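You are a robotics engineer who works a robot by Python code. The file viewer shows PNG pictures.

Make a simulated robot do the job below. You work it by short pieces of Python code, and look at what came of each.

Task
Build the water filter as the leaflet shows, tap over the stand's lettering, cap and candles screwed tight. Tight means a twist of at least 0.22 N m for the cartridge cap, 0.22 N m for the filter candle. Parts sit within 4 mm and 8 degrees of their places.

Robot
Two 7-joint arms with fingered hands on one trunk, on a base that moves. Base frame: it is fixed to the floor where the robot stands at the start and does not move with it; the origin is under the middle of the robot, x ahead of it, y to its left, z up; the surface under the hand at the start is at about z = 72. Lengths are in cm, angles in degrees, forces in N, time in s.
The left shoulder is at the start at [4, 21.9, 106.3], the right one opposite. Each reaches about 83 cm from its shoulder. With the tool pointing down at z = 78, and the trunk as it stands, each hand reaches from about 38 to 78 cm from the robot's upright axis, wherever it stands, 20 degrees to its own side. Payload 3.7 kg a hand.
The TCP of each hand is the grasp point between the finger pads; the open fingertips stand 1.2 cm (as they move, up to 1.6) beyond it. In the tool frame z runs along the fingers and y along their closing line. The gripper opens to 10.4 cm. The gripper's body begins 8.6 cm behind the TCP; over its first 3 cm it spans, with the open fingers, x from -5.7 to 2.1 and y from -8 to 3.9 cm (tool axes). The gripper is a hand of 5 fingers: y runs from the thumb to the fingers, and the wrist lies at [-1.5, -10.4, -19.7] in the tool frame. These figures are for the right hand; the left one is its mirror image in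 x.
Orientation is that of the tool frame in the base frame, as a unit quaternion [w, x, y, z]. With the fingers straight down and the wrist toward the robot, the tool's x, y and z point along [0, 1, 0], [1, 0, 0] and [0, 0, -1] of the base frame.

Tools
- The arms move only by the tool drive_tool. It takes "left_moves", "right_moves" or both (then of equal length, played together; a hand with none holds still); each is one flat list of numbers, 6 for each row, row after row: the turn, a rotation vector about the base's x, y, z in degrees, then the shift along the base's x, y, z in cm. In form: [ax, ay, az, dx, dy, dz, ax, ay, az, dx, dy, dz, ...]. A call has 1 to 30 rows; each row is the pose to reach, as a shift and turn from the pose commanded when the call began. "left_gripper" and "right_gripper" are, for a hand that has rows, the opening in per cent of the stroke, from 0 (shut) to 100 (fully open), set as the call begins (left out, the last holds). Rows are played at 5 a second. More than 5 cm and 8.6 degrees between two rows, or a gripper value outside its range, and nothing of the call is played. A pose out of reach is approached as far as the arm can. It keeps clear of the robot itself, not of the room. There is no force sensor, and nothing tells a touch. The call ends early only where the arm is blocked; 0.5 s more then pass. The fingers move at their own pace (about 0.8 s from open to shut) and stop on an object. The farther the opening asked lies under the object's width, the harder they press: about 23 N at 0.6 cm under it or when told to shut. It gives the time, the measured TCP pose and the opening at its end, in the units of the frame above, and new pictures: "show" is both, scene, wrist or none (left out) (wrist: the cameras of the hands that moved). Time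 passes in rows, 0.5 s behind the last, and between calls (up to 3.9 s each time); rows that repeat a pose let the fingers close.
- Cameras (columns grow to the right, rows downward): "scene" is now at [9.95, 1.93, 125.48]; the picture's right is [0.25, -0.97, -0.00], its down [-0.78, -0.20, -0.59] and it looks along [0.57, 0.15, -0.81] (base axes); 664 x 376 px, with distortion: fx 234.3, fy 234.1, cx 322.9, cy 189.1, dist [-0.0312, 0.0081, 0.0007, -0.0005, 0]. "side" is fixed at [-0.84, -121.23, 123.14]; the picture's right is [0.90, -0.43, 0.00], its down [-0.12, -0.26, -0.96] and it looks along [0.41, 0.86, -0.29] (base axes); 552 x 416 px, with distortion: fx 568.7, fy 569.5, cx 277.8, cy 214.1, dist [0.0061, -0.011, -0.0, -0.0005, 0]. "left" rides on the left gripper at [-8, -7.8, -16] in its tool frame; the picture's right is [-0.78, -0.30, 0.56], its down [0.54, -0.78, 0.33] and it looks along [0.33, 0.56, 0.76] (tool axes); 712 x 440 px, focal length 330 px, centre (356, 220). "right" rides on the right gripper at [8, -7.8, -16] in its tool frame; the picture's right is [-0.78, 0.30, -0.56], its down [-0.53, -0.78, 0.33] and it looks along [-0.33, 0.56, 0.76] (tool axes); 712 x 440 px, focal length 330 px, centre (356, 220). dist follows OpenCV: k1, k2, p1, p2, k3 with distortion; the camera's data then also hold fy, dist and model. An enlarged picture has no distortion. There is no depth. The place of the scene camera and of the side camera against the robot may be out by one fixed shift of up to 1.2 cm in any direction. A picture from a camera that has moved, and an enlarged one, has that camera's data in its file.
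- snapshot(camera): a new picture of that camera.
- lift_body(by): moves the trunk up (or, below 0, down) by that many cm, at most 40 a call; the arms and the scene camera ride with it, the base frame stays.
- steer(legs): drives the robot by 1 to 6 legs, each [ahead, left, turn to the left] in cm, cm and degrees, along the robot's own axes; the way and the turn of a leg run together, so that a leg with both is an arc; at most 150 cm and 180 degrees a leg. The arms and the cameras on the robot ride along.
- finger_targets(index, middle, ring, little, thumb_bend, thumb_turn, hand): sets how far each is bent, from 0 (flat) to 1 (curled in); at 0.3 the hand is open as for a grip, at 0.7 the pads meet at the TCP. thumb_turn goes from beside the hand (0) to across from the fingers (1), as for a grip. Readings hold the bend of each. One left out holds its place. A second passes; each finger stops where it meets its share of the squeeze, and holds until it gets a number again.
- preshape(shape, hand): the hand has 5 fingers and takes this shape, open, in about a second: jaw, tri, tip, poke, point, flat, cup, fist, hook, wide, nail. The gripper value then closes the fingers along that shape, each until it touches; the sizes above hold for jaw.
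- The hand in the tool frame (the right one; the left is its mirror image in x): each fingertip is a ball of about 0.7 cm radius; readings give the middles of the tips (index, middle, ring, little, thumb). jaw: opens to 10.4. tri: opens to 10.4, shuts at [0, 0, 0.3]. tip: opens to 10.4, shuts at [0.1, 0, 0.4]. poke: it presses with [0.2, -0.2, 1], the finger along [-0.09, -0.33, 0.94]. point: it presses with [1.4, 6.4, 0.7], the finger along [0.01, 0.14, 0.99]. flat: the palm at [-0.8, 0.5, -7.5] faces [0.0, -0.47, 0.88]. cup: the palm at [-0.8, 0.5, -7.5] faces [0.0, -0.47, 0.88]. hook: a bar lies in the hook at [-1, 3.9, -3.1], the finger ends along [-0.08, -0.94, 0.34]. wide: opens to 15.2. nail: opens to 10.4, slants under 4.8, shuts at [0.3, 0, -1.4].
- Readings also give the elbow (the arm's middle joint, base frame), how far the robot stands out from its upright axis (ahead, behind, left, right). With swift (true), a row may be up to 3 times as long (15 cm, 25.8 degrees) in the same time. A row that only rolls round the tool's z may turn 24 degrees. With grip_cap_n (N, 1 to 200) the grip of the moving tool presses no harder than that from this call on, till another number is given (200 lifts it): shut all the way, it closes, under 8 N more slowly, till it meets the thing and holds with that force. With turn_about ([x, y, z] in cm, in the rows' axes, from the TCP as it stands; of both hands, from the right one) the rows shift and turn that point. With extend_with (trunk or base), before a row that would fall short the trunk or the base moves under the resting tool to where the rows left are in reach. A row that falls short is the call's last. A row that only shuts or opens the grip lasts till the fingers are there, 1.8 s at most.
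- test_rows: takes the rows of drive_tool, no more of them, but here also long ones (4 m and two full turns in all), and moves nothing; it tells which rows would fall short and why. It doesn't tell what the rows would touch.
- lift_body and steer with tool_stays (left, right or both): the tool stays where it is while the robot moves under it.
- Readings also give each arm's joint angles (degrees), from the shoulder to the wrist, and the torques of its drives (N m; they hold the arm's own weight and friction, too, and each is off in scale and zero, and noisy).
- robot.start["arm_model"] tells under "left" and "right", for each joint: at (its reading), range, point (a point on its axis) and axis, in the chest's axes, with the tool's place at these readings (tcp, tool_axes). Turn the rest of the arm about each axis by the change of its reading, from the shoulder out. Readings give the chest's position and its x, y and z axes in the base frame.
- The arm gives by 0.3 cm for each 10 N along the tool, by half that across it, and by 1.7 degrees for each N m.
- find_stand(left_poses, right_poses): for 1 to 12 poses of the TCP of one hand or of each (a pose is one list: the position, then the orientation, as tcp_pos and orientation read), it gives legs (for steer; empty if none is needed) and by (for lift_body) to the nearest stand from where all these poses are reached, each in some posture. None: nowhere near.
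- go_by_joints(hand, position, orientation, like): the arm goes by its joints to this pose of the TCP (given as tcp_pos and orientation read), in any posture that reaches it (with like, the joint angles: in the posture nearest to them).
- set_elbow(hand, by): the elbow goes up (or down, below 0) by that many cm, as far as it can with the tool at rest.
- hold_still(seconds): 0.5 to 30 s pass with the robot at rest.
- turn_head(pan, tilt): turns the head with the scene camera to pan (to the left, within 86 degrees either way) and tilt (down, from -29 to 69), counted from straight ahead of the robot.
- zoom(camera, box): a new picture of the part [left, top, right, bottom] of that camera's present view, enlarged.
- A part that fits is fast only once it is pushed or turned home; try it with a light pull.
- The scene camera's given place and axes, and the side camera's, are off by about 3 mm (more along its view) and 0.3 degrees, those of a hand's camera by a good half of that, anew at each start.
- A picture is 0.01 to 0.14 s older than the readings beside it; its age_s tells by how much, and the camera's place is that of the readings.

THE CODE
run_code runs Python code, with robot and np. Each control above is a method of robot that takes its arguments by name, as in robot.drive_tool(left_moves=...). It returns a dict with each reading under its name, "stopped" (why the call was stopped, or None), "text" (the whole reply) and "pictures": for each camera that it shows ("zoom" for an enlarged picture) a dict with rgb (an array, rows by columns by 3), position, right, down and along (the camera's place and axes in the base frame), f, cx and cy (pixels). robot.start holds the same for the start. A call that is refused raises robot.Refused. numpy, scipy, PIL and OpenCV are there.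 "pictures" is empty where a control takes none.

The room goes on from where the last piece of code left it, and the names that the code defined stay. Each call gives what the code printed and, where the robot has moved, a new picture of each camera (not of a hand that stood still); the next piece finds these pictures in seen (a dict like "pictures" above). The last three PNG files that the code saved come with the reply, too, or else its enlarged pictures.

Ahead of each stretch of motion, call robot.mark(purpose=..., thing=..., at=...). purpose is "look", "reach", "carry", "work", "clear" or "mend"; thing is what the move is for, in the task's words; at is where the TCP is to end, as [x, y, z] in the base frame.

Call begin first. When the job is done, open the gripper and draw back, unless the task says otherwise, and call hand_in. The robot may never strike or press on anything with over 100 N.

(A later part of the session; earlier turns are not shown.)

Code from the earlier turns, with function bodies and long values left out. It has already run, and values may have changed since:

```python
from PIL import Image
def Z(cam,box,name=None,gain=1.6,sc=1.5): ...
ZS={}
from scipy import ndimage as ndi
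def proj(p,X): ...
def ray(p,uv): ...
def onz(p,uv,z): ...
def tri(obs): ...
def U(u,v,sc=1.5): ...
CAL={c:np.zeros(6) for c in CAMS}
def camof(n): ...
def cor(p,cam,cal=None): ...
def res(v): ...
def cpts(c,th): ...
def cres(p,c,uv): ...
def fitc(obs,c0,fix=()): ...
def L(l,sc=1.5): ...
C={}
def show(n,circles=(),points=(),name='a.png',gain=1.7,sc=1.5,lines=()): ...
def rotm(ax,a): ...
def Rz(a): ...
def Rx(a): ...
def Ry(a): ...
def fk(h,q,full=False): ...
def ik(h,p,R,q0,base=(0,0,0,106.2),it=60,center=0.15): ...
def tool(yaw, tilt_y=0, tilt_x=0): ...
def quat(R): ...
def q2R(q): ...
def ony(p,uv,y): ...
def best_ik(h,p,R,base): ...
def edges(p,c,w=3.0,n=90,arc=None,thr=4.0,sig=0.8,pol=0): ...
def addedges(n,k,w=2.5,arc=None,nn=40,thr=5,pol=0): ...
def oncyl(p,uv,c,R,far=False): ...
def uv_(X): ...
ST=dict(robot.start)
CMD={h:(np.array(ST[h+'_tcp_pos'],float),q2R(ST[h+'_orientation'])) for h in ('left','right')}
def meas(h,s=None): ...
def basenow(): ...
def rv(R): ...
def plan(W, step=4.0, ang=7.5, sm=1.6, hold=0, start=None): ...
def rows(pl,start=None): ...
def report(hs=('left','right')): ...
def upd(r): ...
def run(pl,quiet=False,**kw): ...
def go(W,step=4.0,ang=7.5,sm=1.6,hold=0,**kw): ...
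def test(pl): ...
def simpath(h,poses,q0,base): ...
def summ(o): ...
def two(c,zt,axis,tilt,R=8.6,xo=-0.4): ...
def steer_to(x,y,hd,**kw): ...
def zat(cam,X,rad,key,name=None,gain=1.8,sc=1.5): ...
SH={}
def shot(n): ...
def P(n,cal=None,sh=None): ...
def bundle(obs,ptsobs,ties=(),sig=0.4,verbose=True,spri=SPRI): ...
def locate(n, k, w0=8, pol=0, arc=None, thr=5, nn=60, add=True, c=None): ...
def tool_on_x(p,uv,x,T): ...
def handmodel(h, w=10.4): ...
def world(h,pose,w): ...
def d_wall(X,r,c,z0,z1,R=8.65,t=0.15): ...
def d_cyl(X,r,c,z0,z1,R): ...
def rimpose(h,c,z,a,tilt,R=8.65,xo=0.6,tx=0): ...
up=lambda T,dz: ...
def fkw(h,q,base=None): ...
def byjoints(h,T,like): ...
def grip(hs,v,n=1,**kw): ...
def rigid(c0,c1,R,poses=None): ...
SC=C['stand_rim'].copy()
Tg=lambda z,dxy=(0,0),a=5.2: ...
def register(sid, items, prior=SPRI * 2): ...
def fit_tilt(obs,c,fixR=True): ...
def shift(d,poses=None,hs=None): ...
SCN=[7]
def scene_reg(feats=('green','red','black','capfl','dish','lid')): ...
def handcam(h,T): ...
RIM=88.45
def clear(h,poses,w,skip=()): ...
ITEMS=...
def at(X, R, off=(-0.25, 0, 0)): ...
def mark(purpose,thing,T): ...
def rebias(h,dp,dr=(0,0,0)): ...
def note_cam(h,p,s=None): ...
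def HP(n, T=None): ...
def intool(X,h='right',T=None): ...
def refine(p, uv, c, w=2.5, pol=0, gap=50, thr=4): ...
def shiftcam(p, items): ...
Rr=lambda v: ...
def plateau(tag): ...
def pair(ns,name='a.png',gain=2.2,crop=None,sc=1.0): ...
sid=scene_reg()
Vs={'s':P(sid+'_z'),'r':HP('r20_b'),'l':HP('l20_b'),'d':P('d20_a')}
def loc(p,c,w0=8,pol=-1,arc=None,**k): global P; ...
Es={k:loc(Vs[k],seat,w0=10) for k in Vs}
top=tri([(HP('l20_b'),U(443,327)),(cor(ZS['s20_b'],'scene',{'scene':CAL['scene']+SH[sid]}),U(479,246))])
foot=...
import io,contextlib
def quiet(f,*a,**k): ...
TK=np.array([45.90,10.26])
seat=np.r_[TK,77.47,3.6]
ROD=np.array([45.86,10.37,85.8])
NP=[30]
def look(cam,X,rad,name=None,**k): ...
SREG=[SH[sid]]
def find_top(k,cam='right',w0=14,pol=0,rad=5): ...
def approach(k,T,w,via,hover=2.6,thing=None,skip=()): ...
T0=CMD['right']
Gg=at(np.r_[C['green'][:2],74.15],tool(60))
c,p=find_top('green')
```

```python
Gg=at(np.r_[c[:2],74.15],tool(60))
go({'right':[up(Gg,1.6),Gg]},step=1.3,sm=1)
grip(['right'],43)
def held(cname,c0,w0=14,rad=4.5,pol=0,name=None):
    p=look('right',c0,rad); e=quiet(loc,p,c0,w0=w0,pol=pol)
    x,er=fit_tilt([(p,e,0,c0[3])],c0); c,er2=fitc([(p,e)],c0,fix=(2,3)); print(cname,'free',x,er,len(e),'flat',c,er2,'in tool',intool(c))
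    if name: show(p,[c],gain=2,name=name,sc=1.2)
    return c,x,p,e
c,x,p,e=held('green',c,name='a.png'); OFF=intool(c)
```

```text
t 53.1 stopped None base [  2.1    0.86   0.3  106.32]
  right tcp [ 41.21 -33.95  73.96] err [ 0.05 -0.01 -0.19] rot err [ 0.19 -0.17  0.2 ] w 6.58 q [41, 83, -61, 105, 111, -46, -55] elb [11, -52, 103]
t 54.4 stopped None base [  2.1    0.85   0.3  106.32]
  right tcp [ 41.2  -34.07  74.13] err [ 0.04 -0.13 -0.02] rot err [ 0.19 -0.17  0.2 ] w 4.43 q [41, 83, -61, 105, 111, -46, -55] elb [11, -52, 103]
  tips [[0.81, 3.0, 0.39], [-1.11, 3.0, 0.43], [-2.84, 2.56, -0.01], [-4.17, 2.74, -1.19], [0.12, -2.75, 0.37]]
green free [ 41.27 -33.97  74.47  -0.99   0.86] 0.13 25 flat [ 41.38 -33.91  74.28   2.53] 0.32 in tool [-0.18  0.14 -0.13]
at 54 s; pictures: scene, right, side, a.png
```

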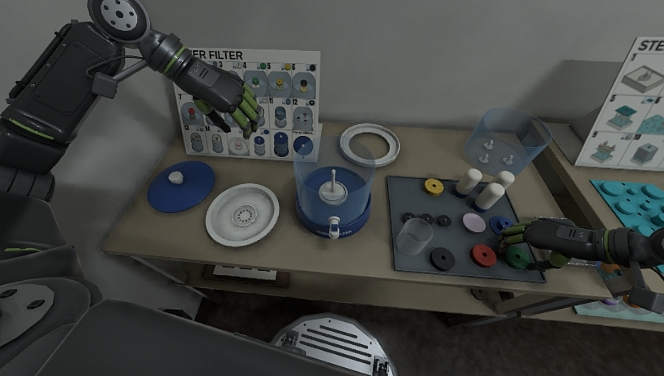

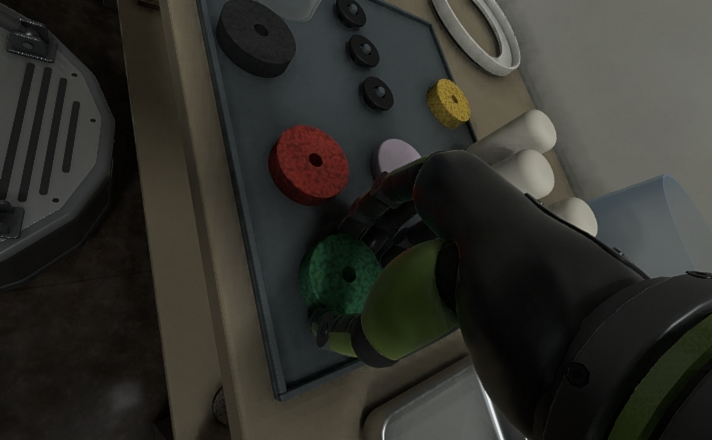

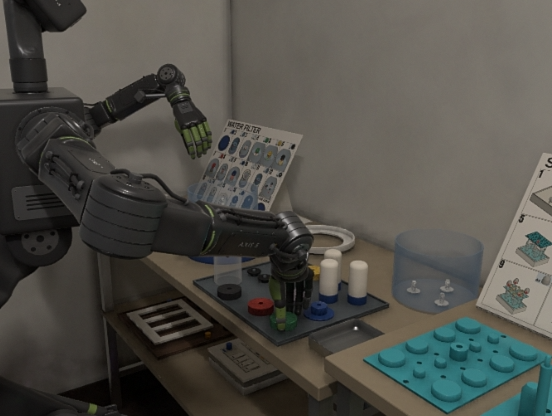

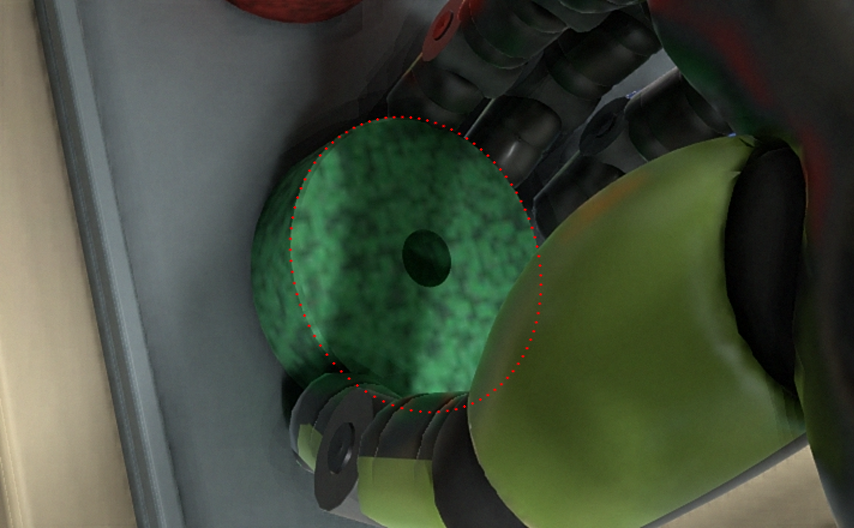

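```python
def carry(thing,T,zsafe,via=(),skip=(),w=4.5,slow=2.0,pre=2.0):
    mark('carry',thing,T); T0=CMD['right']
    pl=plan({'right':[up(T0,1.2)+(1.5,),up(T0,6)]+list(via)+[(np.r_[T[0][:2],zsafe],T[1]),up(T,pre*.3),T+(slow,)]},step=3.6)
    cl=clear('right',pl['right'][2:],w,skip=skip); print('path',cl,len(pl['right']))
    return pl
def overwall(pl,off,R,below,rim=None):
    rim=rim or RIM; m=9
    ps=[CMD['right']]+pl['right']
    for (p0,R0),(p1,R1) in zip(ps,ps[1:]):
        for t in (0,.25,.5,.75):
            X=(p0+R0@off)*(1-t)+(p1+R1@off)*t; rho=np.linalg.norm(X[:2]-TK)
            m=min(m,np.hypot(max(0,abs(rho-8.65)-R-.15),max(0,X[2]-below-rim)))
    return round(float(m),2)
T1=at(np.r_[ROD[:2],85.8+.6+1.42],tool(64),OFF)
pl=carry('green disc',T1,92.3,via=[(np.array([42.5,-18,89.]),tool(61)),(np.array([44,-5,92.3]),tool(63))],skip=('green',))
m=overwall(pl,OFF,2.55,1.42); print('disc to wall',m)
if m>1: run(pl)
del ITEMS['green']
def views(X,rad=7,cams=('scene','left','right')):
    return {c:look(c,X,rad) for c in cams}
def grid(items,name='a.png',gain=2.2,sc=1.0):
    ims=[]
    for p,circs,lines in items:
        show(p,circs,name='_t.png',gain=gain,sc=sc,lines=lines); im=np.array(Image.open('_t.png')); ims.append(im)
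    import os; os.remove('_t.png')
    H=max(i.shape[0] for i in ims); out=[]
    for im in ims:
        w=im.shape[1]; cw=min(w,int(H*1.0)); im=im[:,(w-cw)//2:(w+cw)//2]; out.append(np.pad(im,((0,H-im.shape[0]),(0,4),(0,0))))
    Image.fromarray(np.hstack(out)).save(name)
sid=scene_reg(('red','black','capfl','dish','lid')); SREG[0]=SH[sid]
V=views(np.r_[ROD[:2],83],7.5)
dc=np.r_[ROD[:2],87.82,2.53]; pc=np.r_[ROD[:2],77.9,2.72]
grid([(V[k],[dc,pc],[(pc[:3],ROD)]) for k in V],sc=1.25)
```

```text
path {} 19
disc to wall 2.56
t 59.2 stopped None base [  2.24   0.94   0.3  106.49]
  right tcp [45.85 10.37 87.78] err [0.21 0.05 0.09] rot err [-0.05 -0.22  0.12] w 4.39 q [76, 15, -72, 101, 68, -71, 18] elb [37, -28, 100]
shot s12 [-0.07 -0.08  0.02 -0.02  0.04 -0.01] rms 0.47
at 59 s; pictures: scene, right, side, a.png
```

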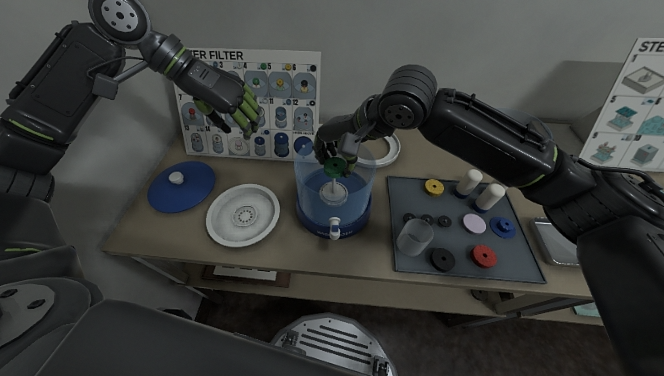

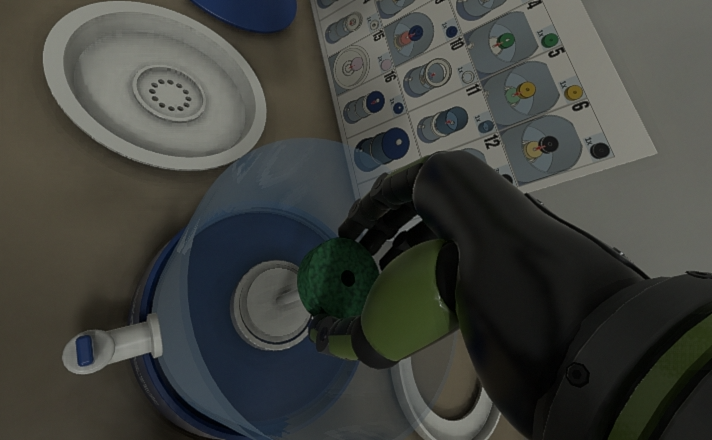

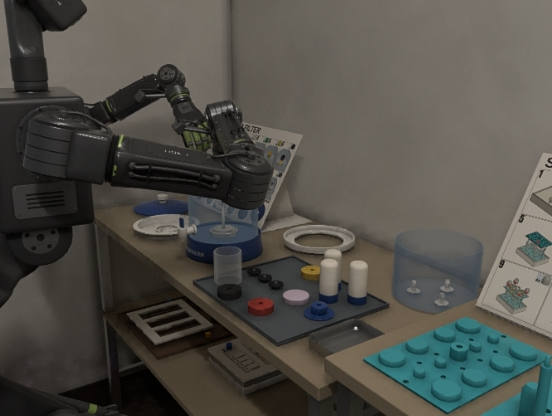

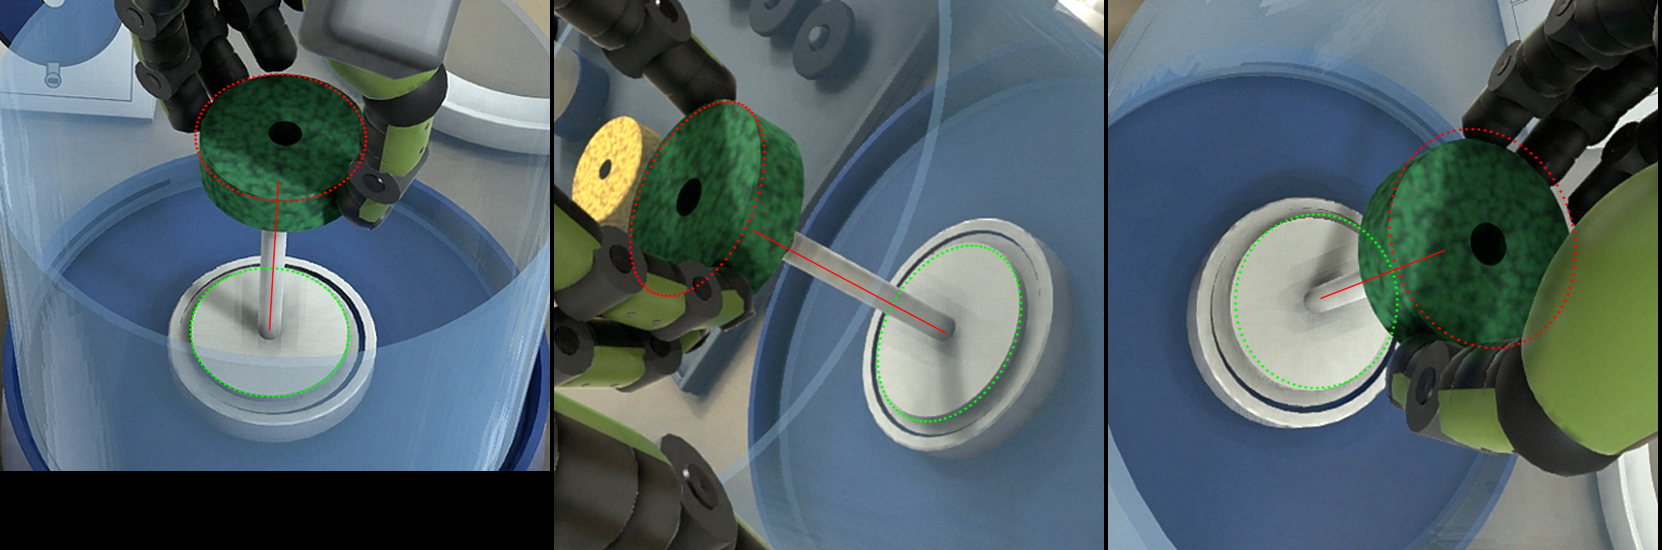

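```python
def relmeasure(V,ref,refpol,dc,hole=0.49,w0=12,outer=True):
    V2={}; obs=[]
    for k,p in V.items():
        e=quiet(loc,p,ref,w0=6,pol=refpol); V2[k]=quiet(shiftcam,p,[(ref,e)]); sh=(V2[k]['cx']-p['cx'],V2[k]['cy']-p['cy'])
        hc=np.r_[dc[:3],hole]; eh=quiet(loc,V2[k],hc,w0=w0,pol=1,thr=2,nn=30)
        c1,er=fitc([(V2[k],eh)],hc,fix=(2,3)) if len(eh)>8 else (hc*np.nan,9)
        print(k,'ref',len(e),np.round(sh,1),'hole',len(eh),(c1-hc)[:2],er)
        if len(eh)>8: obs.append((V2[k],eh,0,hole))
    c,er=fitc([(o[0],o[1]) for o in obs],np.r_[dc[:3],hole],fix=(3,)); print('hole',c,er,'offset',(c[:3]-dc[:3]))
    x=None
    if outer:
        oo=[(V2[k],quiet(loc,V2[k],np.r_[c[:3],dc[3]],w0=2,pol=0,thr=2.5),0,dc[3]) for k in V2]
        x,er=fit_tilt([o for o in oo if len(o[1])>8]+obs,c); print('with rim',x,er,[len(o[1]) for o in oo])
    return c,x,V2
c,x,V2=relmeasure(V,pc,-1,dc)
print('clear at depth',[round(float(d_wall(*world('right',at(np.r_[ROD[:2],z],tool(64),OFF),w),TK,76,RIM)),2) for z,w in ((81,4.5),(79.3,4.5),(79.3,6.0))])
```

```text
scene ref 34 [-0.5 -1.1] hole 30 [ 0.09 -0.14] 0.09
left ref 48 [-1.  -3.3] hole 30 [ 0.14 -0.07] 0.2
right ref 46 [-4.3  2.3] hole 30 [ 0.13 -0.16] 0.12
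hole [46.03 10.23 87.76  0.49] 0.32 offset [ 0.17 -0.14 -0.06]
with rim [46.   10.23 87.75  0.26  0.32] 0.8 [37, 35, 34]
clear at depth [1.8, 1.01, 1.01]
at 59 s; pictures: none, as the robot has not moved
```

```python
def nudge(d,h='right'): return (CMD[h][0]+np.array(d,float),CMD[h][1])
TQ0=np.array(ST['right_joint torques'])
A=nudge([-.15,.14,-.25]); run({'right':[A,up(A,-.4),up(A,-.9),up(A,-1.5),up(A,-2.1)]})
print(np.array(ST['right_joint torques'])-TQ0,ST['right_fingertips'])
V=views(np.r_[ROD[:2],82],7); dc[2]=87.76-2.35
grid([(V[k],[dc,pc],[]) for k in V],sc=1.0)
```

```text
t 60.5 stopped None base [  2.25   0.94   0.3  106.49]
  right tcp [45.5  10.33 85.25] err [ 0.01 -0.13 -0.09] rot err [-0.03 -0.11  0.12] w 4.39 q [73, 16, -73, 101, 65, -69, 18] elb [36, -28, 98]
[ 0.35 -0.13  0.58  0.35 -0.02  0.05 -0.01] [[0.59, 2.95, 0.43], [-1.08, 3.0, 0.47], [-2.78, 2.44, 0.03], [-4.31, 2.63, -1.24], [0.04, -3.14, 0.26]]
at 61 s; pictures: scene, right, side, a.png
```

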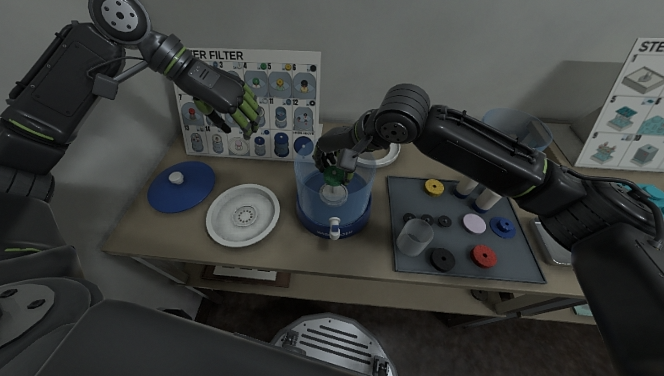

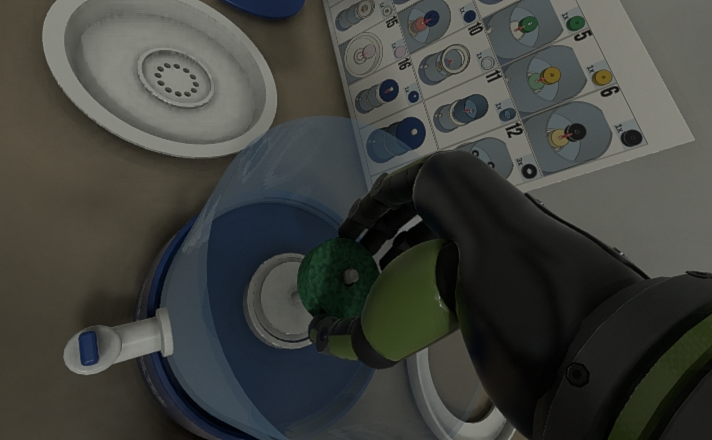

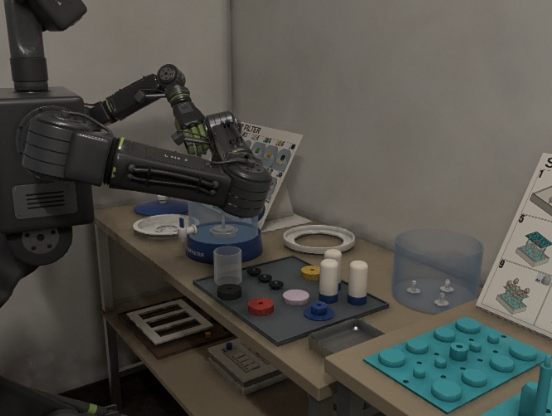

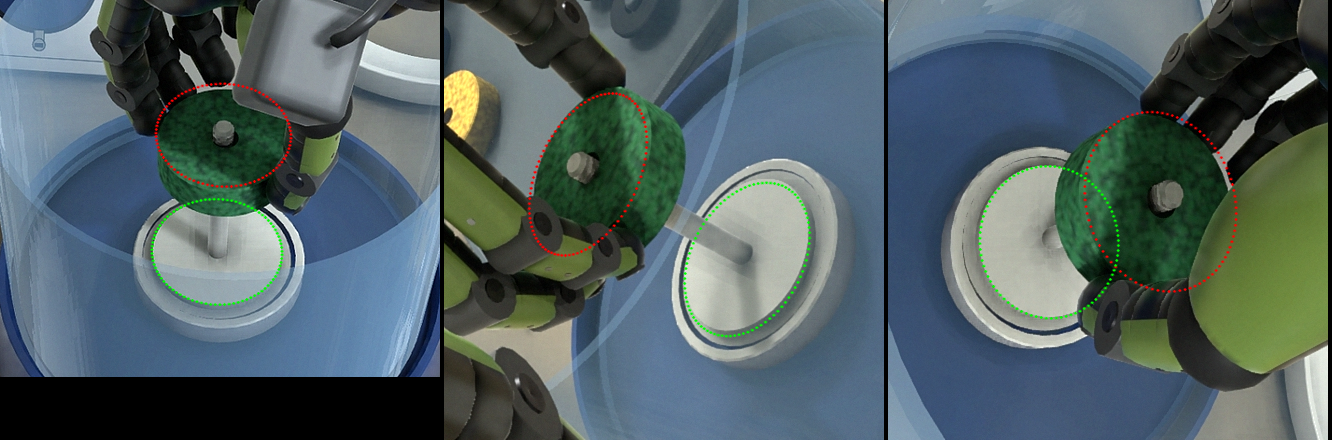

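```python
A=nudge([.07,.03,-5.85]); go({'right':[nudge([.07,.03,-1])+(1.2,),up(A,1.2)+(1.8,),A+(.7,),up(A,-.6)+(.4,)]},sm=1)
print(np.array(ST['right_joint torques'])-TQ0,ST['right_fingertips'])
V=views(np.r_[ROD[:2],81],7,('scene','left','right','side')); dc[2]=79.32
grid([(V[k],[dc,seat],[]) for k in V],sc=1.0)
```

```text
t 62.4 stopped None base [  2.07   0.87   0.3  106.28]
  right tcp [45.83 10.39 78.91] err [ 0.27 -0.1   0.02] rot err [-0.05 -0.22  0.12] w 4.39 q [68, 16, -78, 99, 59, -63, 17] elb [35, -28, 95]
[-0.99  0.24 -0.64  0.34 -0.02 -0.2  -0.03] [[0.59, 2.95, 0.43], [-1.09, 3.04, 0.43], [-2.78, 2.44, 0.03], [-4.31, 2.63, -1.24], [0.04, -3.14, 0.26]]
at 62 s; pictures: scene, right, side, a.png
```

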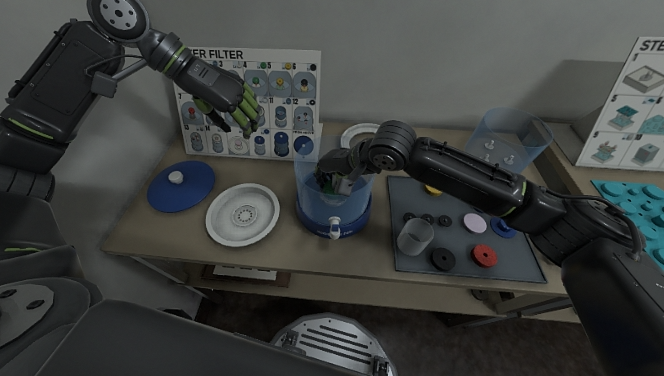

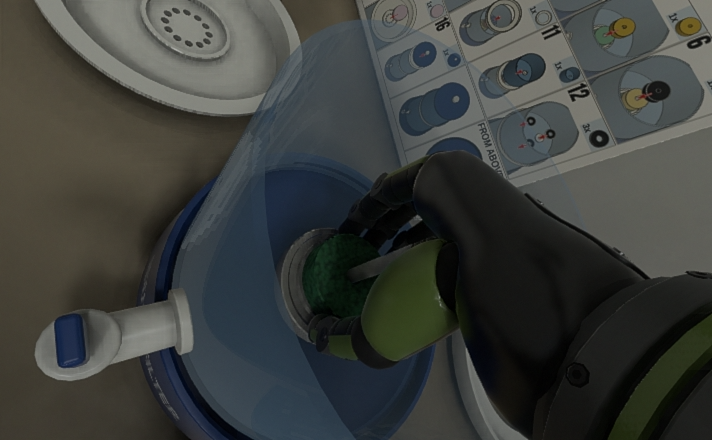

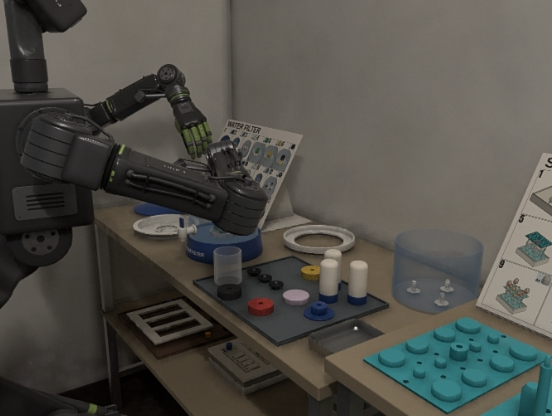

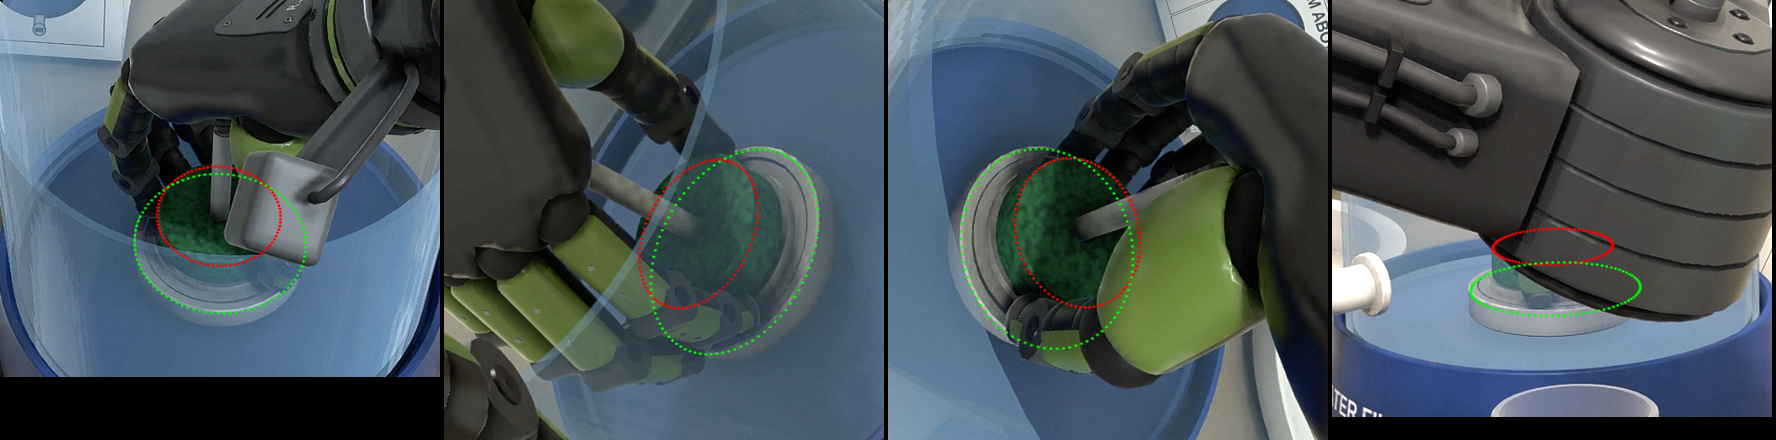

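```python
def opengrip(v,h='right',**kw):
    r=robot.drive_tool(**{h+'_moves':[0.]*6,h+'_gripper':v},**kw); upd(r)
def pick_disc(k,yaw,z,via,w=62,close=43,hover=2.6,pol=0):
    c,p=find_top(k,'scene',w0=6) if False else (C[k],None)
    T=at(np.r_[C[k][:2],z],tool(yaw))
    approach(k,T,w,via(T),hover=hover,skip=('stem',))
    c,p=find_top(k,pol=pol)
    if np.linalg.norm((c-C[k])[:2])>0.5: show(p,[c,C[k]]); raise RuntimeError('not where expected')
    T=at(np.r_[c[:2],z],tool(yaw)); go({'right':[up(T,hover-1),T]},step=1.3,sm=1,quiet=True)
    grip(['right'],close)
    return held(k,c,name='a.png',pol=pol)
c,p=find_top('yellow','scene',w0=6)
mark('clear','green disc',up(CMD['right'],12)); opengrip(60)
T0=CMD['right']; print('release clearance',d_wall(*world('right',T0,6.3),TK,76,RIM))
go({'right':[up(T0,1.5)+(1.2,),up(T0,8.6)]},step=3,sm=1,quiet=True)
V=views(np.r_[ROD[:2],81],7,('scene','left','right')); grid([(V[k],[dc,seat],[(dc[:3],ROD)]) for k in V],name='b.png')
T0=CMD['right']
c,x,p,e=pick_disc('yellow',68,74.28,lambda T:[up(T0,4.2),(np.array([54.,-7,91.7]),tool(67)),up(T,11)],w=60); OFF=intool(c)
```

```text
yellow scene [ 57.45 -15.72  74.27   2.54] d [0.01 0.03] 22 0.1
release clearance 1.032038903334712
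path {'c1': np.float64(1.66)} grip {'c1': np.float64(1.59)}
t 68.0 stopped None base [  2.27   1.     0.3  106.12]
  right tcp [ 57.28 -15.86  76.95] err [ 0.08 -0.21  0.07] rot err [ 0.32 -0.18 -0.26] w 6.41 q [62, 41, -61, 79, 90, -64, -40] elb [29, -40, 95]
yellow right [ 57.45 -15.68  74.27   2.54] d [0.01 0.06] 56 0.34
t 70.5 stopped None base [  2.27   1.01   0.3  106.12]
  right tcp [ 57.33 -15.76  74.18] err [ 0.11 -0.17 -0.1 ] rot err [ 0.32 -0.18 -0.26] w 4.44 q [59, 40, -62, 77, 90, -62, -42] elb [28, -40, 94]
  tips [[0.68, 2.96, 0.38], [-1.04, 2.99, 0.44], [-2.85, 2.4, 0.01], [-4.2, 2.71, -1.19], [0.05, -2.96, 0.24]]
yellow free [ 57.39 -15.57  74.46  -0.67   0.43] 0.22 33 flat [ 57.49 -15.5   74.27   2.54] 0.62 in tool [-0.22  0.19  0.01]
at 71 s; pictures: scene, right, side, b.png, a.png
```

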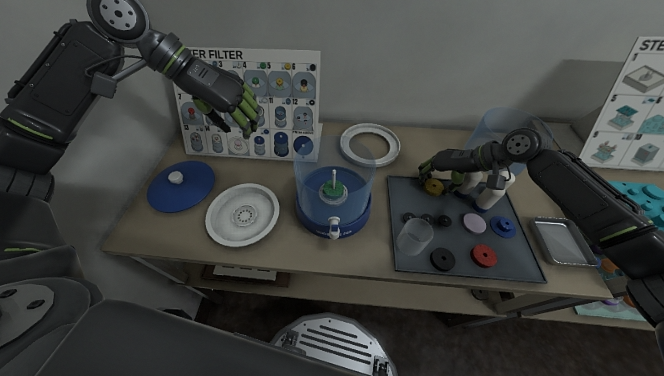

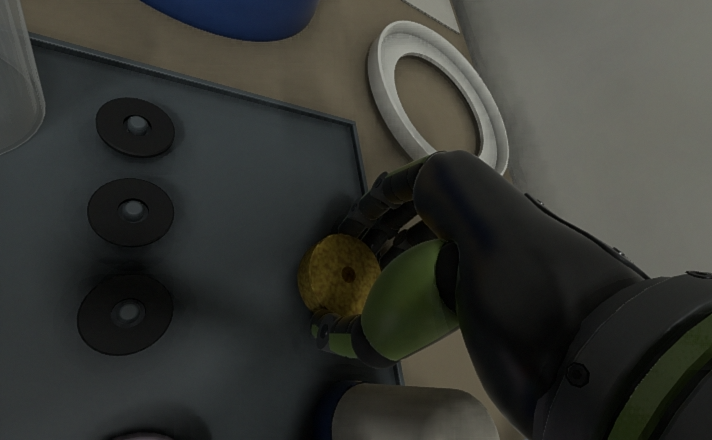

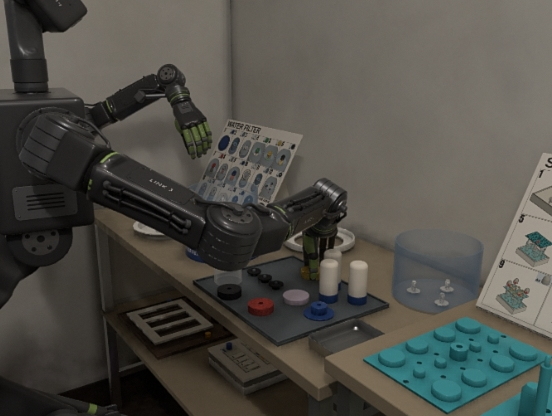

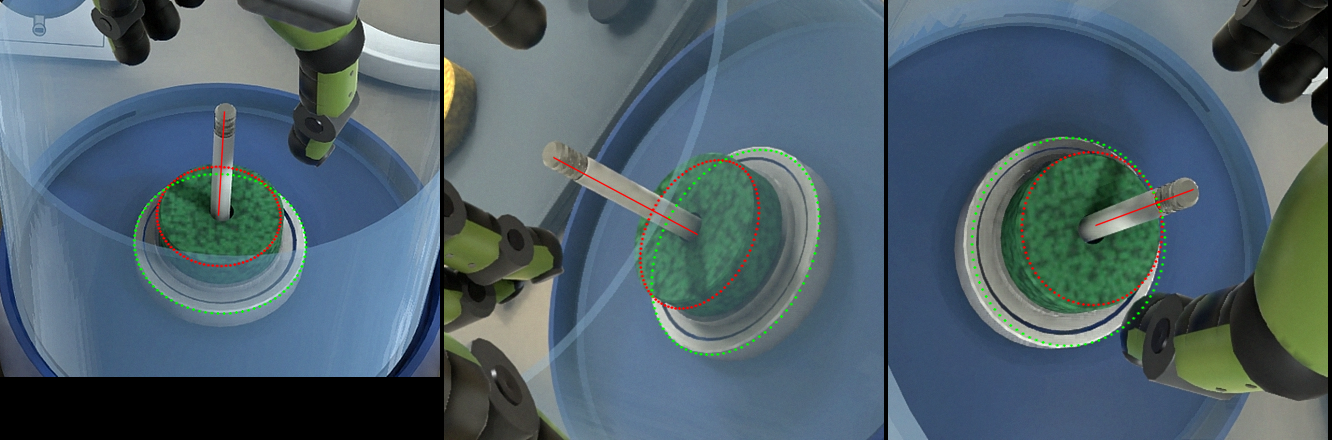

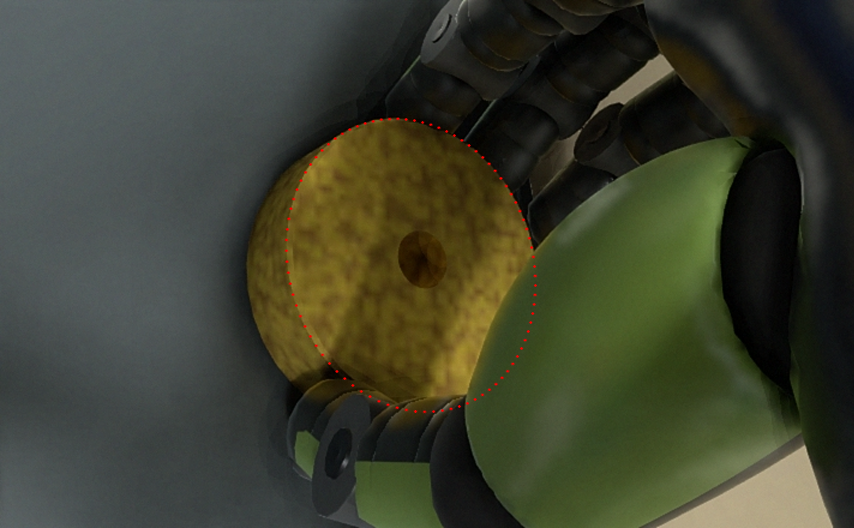

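```python
def axis_obs(p,xy,zs,R,w=9):
    # middle of an upright cylinder's two outline edges, at several heights
    im=ndi.gaussian_filter(p['rgb'].astype(float),(.8,.8,0)); out=[]
    for z in zs:
        X=np.r_[xy[:2],z]; v=X-p['position']; s=np.cross(v,[0,0,1.]); s/=np.linalg.norm(s); a=proj(p,X); b=proj(p,X+s*R); hw=np.linalg.norm(b-a); u=(b-a)/hw
        t=np.arange(-w-hw-2,w+hw+2.01,.25); q=a+t[:,None]*u-.5
        pr=np.stack([ndi.map_coordinates(im[...,k],[q[:,1],q[:,0]],order=1) for k in range(3)],1); g=np.linalg.norm(np.gradient(pr,axis=0),axis=1)
        o=np.arange(-w,w+.01,.25); sc=np.sqrt(np.interp(o-hw,t,g)*np.interp(o+hw,t,g)); out.append((z,o[np.argmax(sc)]/hw*R,s))
    d=np.median([o[1] for o in out]); return d,out[len(out)//2][2],np.std([o[1] for o in out])
def rodxy(V,xy,zs,R=0.39):
    A=[];b=[]
    for k,p in V.items():
        d,s,sd=axis_obs(p,xy,zs,R); print('  rod',k,round(d,2),round(sd,2)); A.append(s[:2]); b.append(d)
    return np.array(xy[:2])+np.linalg.lstsq(np.array(A),np.array(b),rcond=None)[0]
def onseat(V):
    out={}
    for k,p in V.items():
        e=quiet(loc,p,seat,w0=6,pol=-1); out[k]=quiet(shiftcam,p,[(seat,e)])
    return out
V=onseat(views(np.r_[ROD[:2],83],7.5,('scene','left')))
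ROD[:2]=rodxy(V,ROD,np.linspace(82,84.3,9)); print('rod',ROD)
def to_rod(k,yaw,via,zs=92.3):
    global V,dc
    T1=at(np.r_[ROD[:2],85.8+.6+1.42],tool(yaw),OFF+np.array([0,-.13,0]))
    pl=carry(k+' disc',T1,zs,via=via,skip=(k,'stem'))
    m=overwall(pl,OFF,2.55,1.42); print('disc to wall',m)
    if m<1: raise RuntimeError('tight')
    run(pl); ITEMS.pop(k,None)
    V=views(np.r_[ROD[:2],83],7.5); dc=np.r_[ROD[:2],87.82,2.53]
    c,x,V2=relmeasure(V,seat,-1,dc); grid([(V2[kk],[dc,seat],[(np.r_[ROD[:2],80],ROD)]) for kk in V2]); return c,x
c,x=to_rod('yellow',66,[(np.array([55.5,-12.,90.5]),tool(68)),(np.array([51.5,-3,92.5]),tool(67))])
```

```text
rod scene 0.05 0.01
  rod left 0.03 0.01
rod [45.85 10.32 85.8 ]
path {} 15
disc to wall 2.51
t 73.9 stopped None base [  2.19   0.99   0.3  106.33]
  right tcp [45.61 10.43 88.08] err [-0.02  0.08  0.25] rot err [0.38 0.15 0.1 ] w 4.41 q [76, 16, -72, 101, 70, -70, 16] elb [36, -28, 100]
scene ref 46 [-0.4 -0.5] hole 30 [0.06 0.02] 0.1
left ref 44 [ 0.3 -1.4] hole 30 [ 0.02 -0.38] 0.19
right ref 40 [1.7 3.2] hole 30 [-0.03  0.05] 0.12
hole [45.69 10.3  88.06  0.49] 0.55 offset [-0.16 -0.02  0.24]
with rim [45.67 10.3  88.03  0.16  0.51] 0.82 [40, 35, 30]
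at 74 s; pictures: scene, right, side, a.png
```

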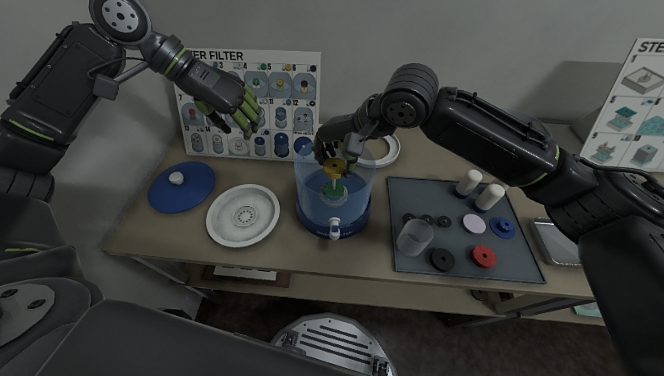

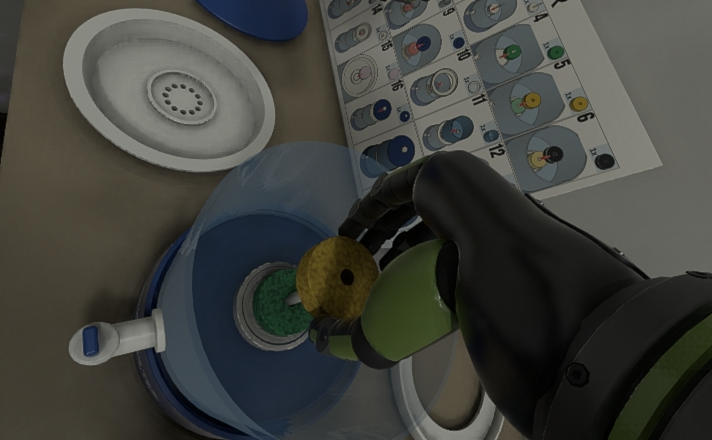

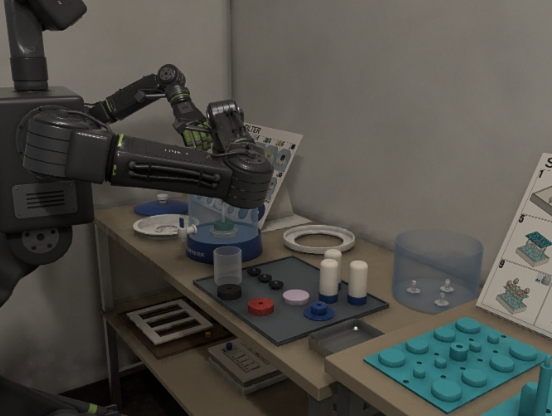

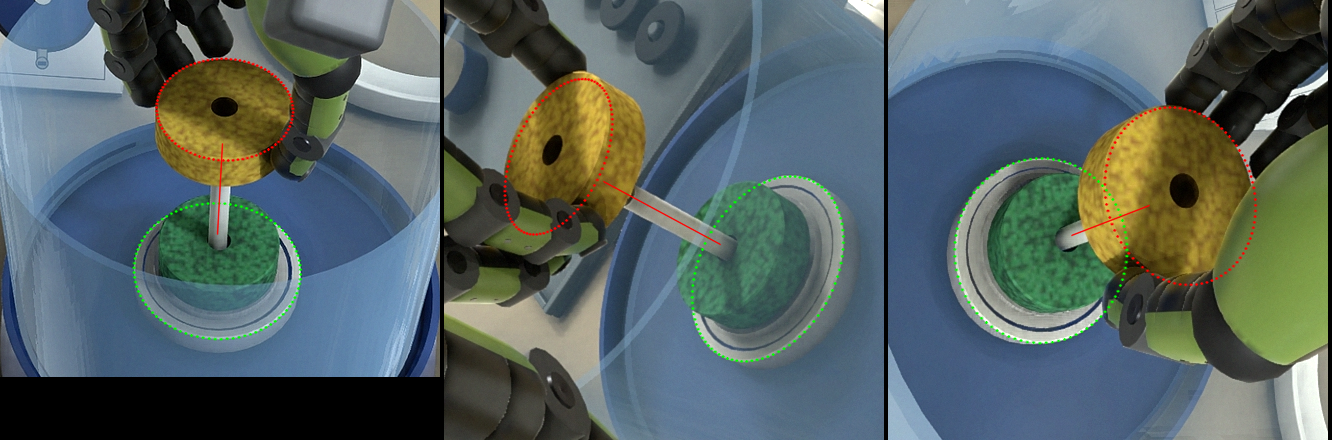

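```python
def thread(c,zend,press=0.3):
    global V
    before=intool(quiet(held,'x',np.r_[c[:3],2.53])[0]); d=(ROD[:2]-c[:2])*0.9; gap=c[2]-1.42-85.8
    TQ0=np.array(ST['right_joint torques'])
    A=nudge([d[0],d[1],-gap+.35]); run({'right':[A,up(A,-.4),up(A,-.9),up(A,-1.5),up(A,-2.0)]},quiet=True)
    z=c[2]-gap+.35-2.0
    after=intool(quiet(held,'x',np.r_[ROD[:2],z,2.53])[0]); ez=meas('right')[0][2]-CMD['right'][0][2]
    print('moved in hand',after-before,'z err',round(ez,2),np.array(ST['right_joint torques'])-TQ0)
    if np.linalg.norm(after-before)>0.25 or ez>0.35: raise RuntimeError('did not thread')
    dz=zend-z; A=nudge([0,0,dz]); go({'right':[up(A,1.0)+(1.8,),A+(.7,),up(A,-press)+(.4,)]},sm=1)
    print(np.array(ST['right_joint torques'])-TQ0)
    V=views(np.r_[ROD[:2],81],7,('scene','left','right')); grid([(V[k],[np.r_[ROD[:2],zend,2.53],seat],[]) for k in V],name='b.png')
thread(c,79.32+1.42)
```

```text
moved in hand [ 0.05 -0.02  0.  ] z err 0.06 [ 0.45 -1.    0.36 -0.08 -0.04 -0.03 -0.01]
t 76.7 stopped None base [  2.17   1.     0.3  106.33]
  right tcp [45.72 10.39 80.21] err [-0.05  0.02  0.  ] rot err [0.38 0.15 0.1 ] w 4.41 q [68, 17, -76, 99, 62, -64, 13] elb [35, -28, 96]
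[-1.15 -0.39 -0.77  0.83  0.17 -0.34  0.05]
at 77 s; pictures: scene, right, side, b.png
```

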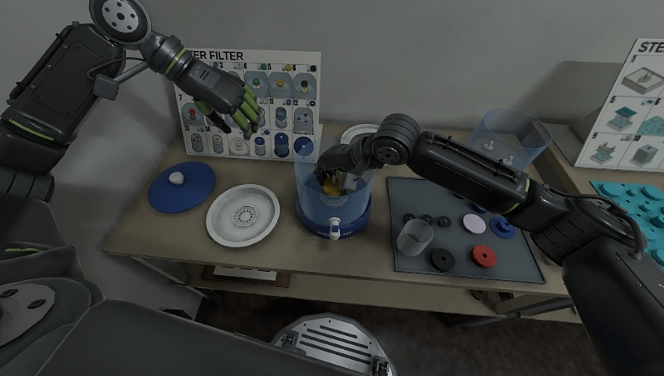

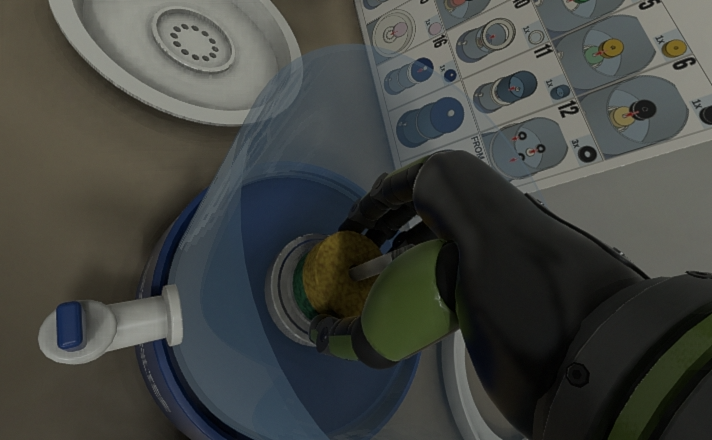

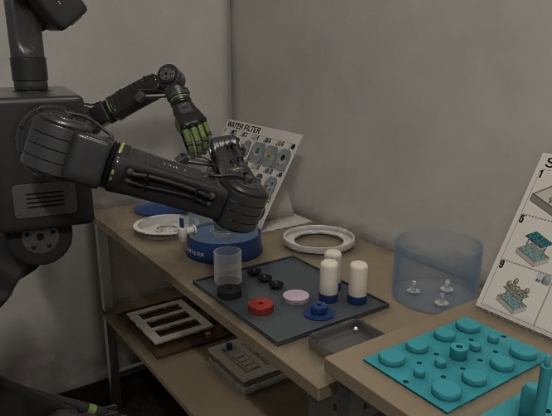

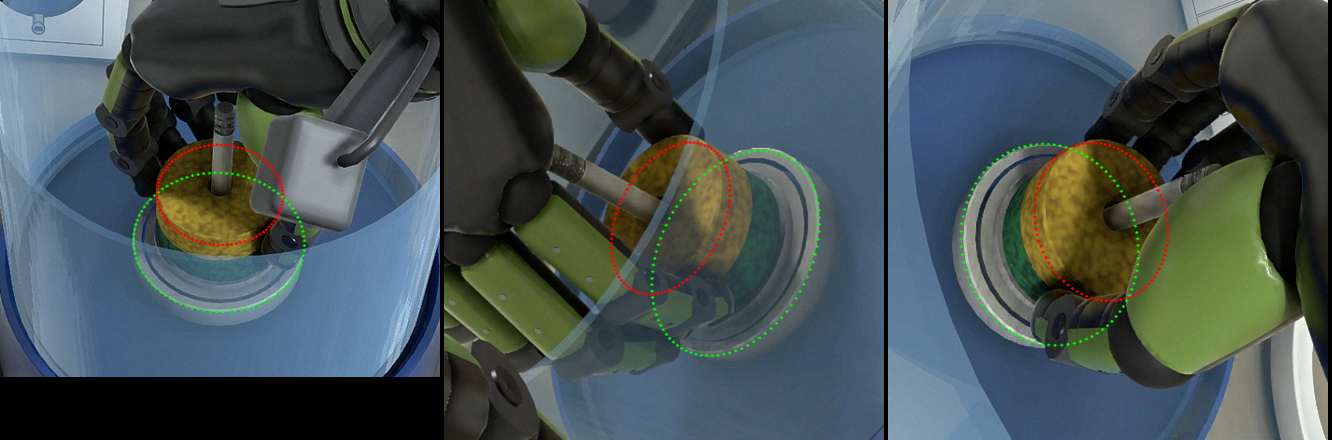

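```python
ps=look('scene',[39.3,-10,77],6); 
C['sleeve']=np.array([39.3,-10.05,79.95,3.0])
e=quiet(loc,ps,C['sleeve'],w0=8,pol=0); c,er=fitc([(ps,e)],C['sleeve'],fix=(2,)); print(c,er,len(e))
eb=quiet(loc,ps,np.r_[c[:2],72.85,3.0],w0=6,pol=0); print(fitc([(ps,eb)],np.r_[c[:2],72.85,3.0],fix=(2,)))
show(ps,[c,np.r_[c[:2],72.85,c[3]]],gain=2.5,sc=1.2)
for yaw in (-10,0,10,20,30,140,150,160):
    T=at(np.r_[C['black'][:2],74.2],tool(yaw)); r=best_ik('right',*T,basenow())
    print(yaw,clear('right',[T],6.3,skip=('black',)),None if r is None else (r[0].round(),round(r[2]),r[3].round()))
```

```text
[ 39.16 -10.15  79.95   3.03] 0.19 36
(array([ 39.11, -10.13,  72.85,   2.95]), 0.4)
-10 {'red': np.float64(1.79)} (array([ 43.,  55., -73., 141.,  19., -95.,  88.]), 3, array([ 20., -46.,  92.]))
0 {} (array([ 37.,  58., -67., 142.,  20., -86.,  76.]), 2, array([ 18., -47.,  92.]))
10 {'sleeve': np.float64(1.49)} (array([ 33.,  62., -61., 141.,  23., -77.,  65.]), 3, array([ 16., -48.,  93.]))
20 {'sleeve': np.float64(0.93)} (array([ 29.,  64., -56., 140.,  29., -68.,  53.]), 4, array([ 15., -49.,  94.]))
30 {'sleeve': np.float64(0.4)} (array([ 27.,  67., -52., 138.,  37., -61.,  39.]), 6, array([ 14., -49.,  94.]))
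140 {'sleeve': np.float64(-0.83)} (array([ 60.,  51., -73., 102., 107., -88., -92.]), 27, array([ 25., -44.,  96.]))
150 {'sleeve': np.float64(-0.05)} (array([  65.,   48.,  -79.,  100.,  109.,  -91., -100.]), 24, array([ 27., -43.,  97.]))
160 {'sleeve': np.float64(0.84)} (array([  69.,   46.,  -85.,   99.,  110.,  -94., -108.]), 21, array([ 28., -42.,  98.]))
at 77 s; pictures: a.png
```

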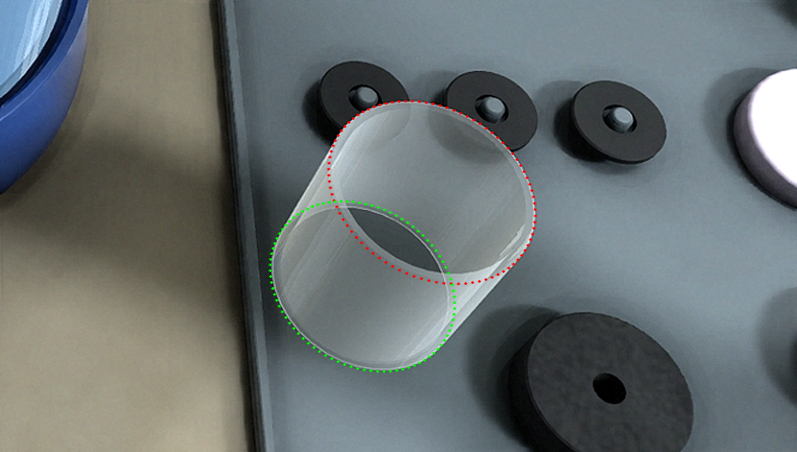

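```python
C['sleeve'][:2]=[39.14,-10.14]; ITEMS['sleeve']=(C['sleeve'][:2].copy(),80,3)
def lift(by,**kw):
    z0=basenow()[3]; old={h:meas(h) for h in CMD}; r=robot.lift_body(by=by,**kw); upd(r)
    for h in CMD:
        if kw.get('tool_stays') not in (h,'both'): CMD[h]=up(CMD[h],by)
    report()
mark('clear','yellow disc',up(CMD['right'],12)); opengrip(60)
lift(8)
def scene_reg(feats=('red','black','capfl','dish','lid','w3','stand_rim','ring_top')):
    sid='s%d'%SCN[0]; SCN[0]+=1; it=[]; SH[sid]=SREG[0].copy()
    for k in feats:
        n=sid+'_'+k; zat('scene',C[k],C[k][3]*1.5,n)
        e=quiet(locate,n,k,w0=6,add=False)
        if len(e)>20: it.append((n,k,e))
    register(sid,it); SREG[0]=SH[sid]; return sid
SCN[0]=200
scene_reg(('red','black','capfl','dish','lid'))
find_top('black','scene',w0=6)
T0=CMD['right']; T=at(np.r_[C['black'][:2],74.2],tool(14))
via=lambda T:[up(T0,4),(np.array([41.,-5,92.2]),tool(45)),up(T,11.5)]
pl=plan({'right':via(T)+[up(T,6),T]}); print(robot.test_rows(**rows(pl))['text'], summ(simpath('right',pl['right'],ST['right_joint angles'],basenow())))
c,x,p,e=pick_disc('black',14,74.2,via,w=60,close=41); OFF=intool(c)
```

```text
t 79.6 stopped None base [  2.28   1.12   0.3  114.31]
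  left tcp [ 44.74  30.95 101.84] err [ 0.21  0.01 -0.11] rot err [-0.05  0.06 -0.09] w 3.36 q [58, 66, -34, 102, 110, -90, -62] elb [18, 52, 108]
  right tcp [45.71 10.31 88.08] err [-0.06 -0.06 -0.13] rot err [0.25 0.06 0.1 ] w 6.45 q [69, 17, -77, 99, 63, -63, 14] elb [35, -28, 104]
shot s200 [-0.07 -0.05  0.01  0.02  0.03  0.  ] rms 0.51
black scene [ 36.8  -17.48  74.28   2.53] d [-0.01 -0.02] 46 0.65
every row is in reach
right fingertips at the last pose, as now bent (base frame): [[40.4, -15.7, 73.8], [40.7, -17.4, 73.8], [41.1, -19.0, 74.2], [41.7, -20.3, 75.4], [32.9, -18.3, 73.9]] err 0.00 margin 0 elbow 99..143 v -51..-33 z>100
path {'sleeve': np.float64(1.41)} grip {'sleeve': np.float64(1.14)}
t 82.8 stopped None base [  2.08   0.91   0.3  114.21]
  right tcp [ 37.   -17.31  76.87] err [ 0.24 -0.09  0.07] rot err [ 0.11 -0.23  0.06] w 6.45 q [40, 63, -79, 135, 15, -64, 69] elb [17, -48, 102]
black right [ 36.66 -17.34  74.28   2.53] d [-0.16  0.13] 35 1.22
t 86.0 stopped None base [  2.07   0.91   0.3  114.21]
  right tcp [ 36.74 -17.14  74.22] err [ 0.14 -0.05  0.02] rot err [-0.05 -0.25  0.06] w 4.36 q [36, 62, -80, 131, 11, -62, 70] elb [17, -48, 101]
  tips [[0.59, 2.91, 0.48], [-1.05, 3.01, 0.42], [-2.78, 2.25, -0.04], [-4.2, 2.49, -1.24], [-0.01, -2.96, 0.35]]
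black free [ 36.39 -17.36  74.63   1.74   0.57] 0.2 16 flat [ 36.64 -17.44  74.28   2.53] 0.34 in tool [-0.34 -0.04 -0.08]
at 86 s; pictures: scene, right, left, side, a.png
```

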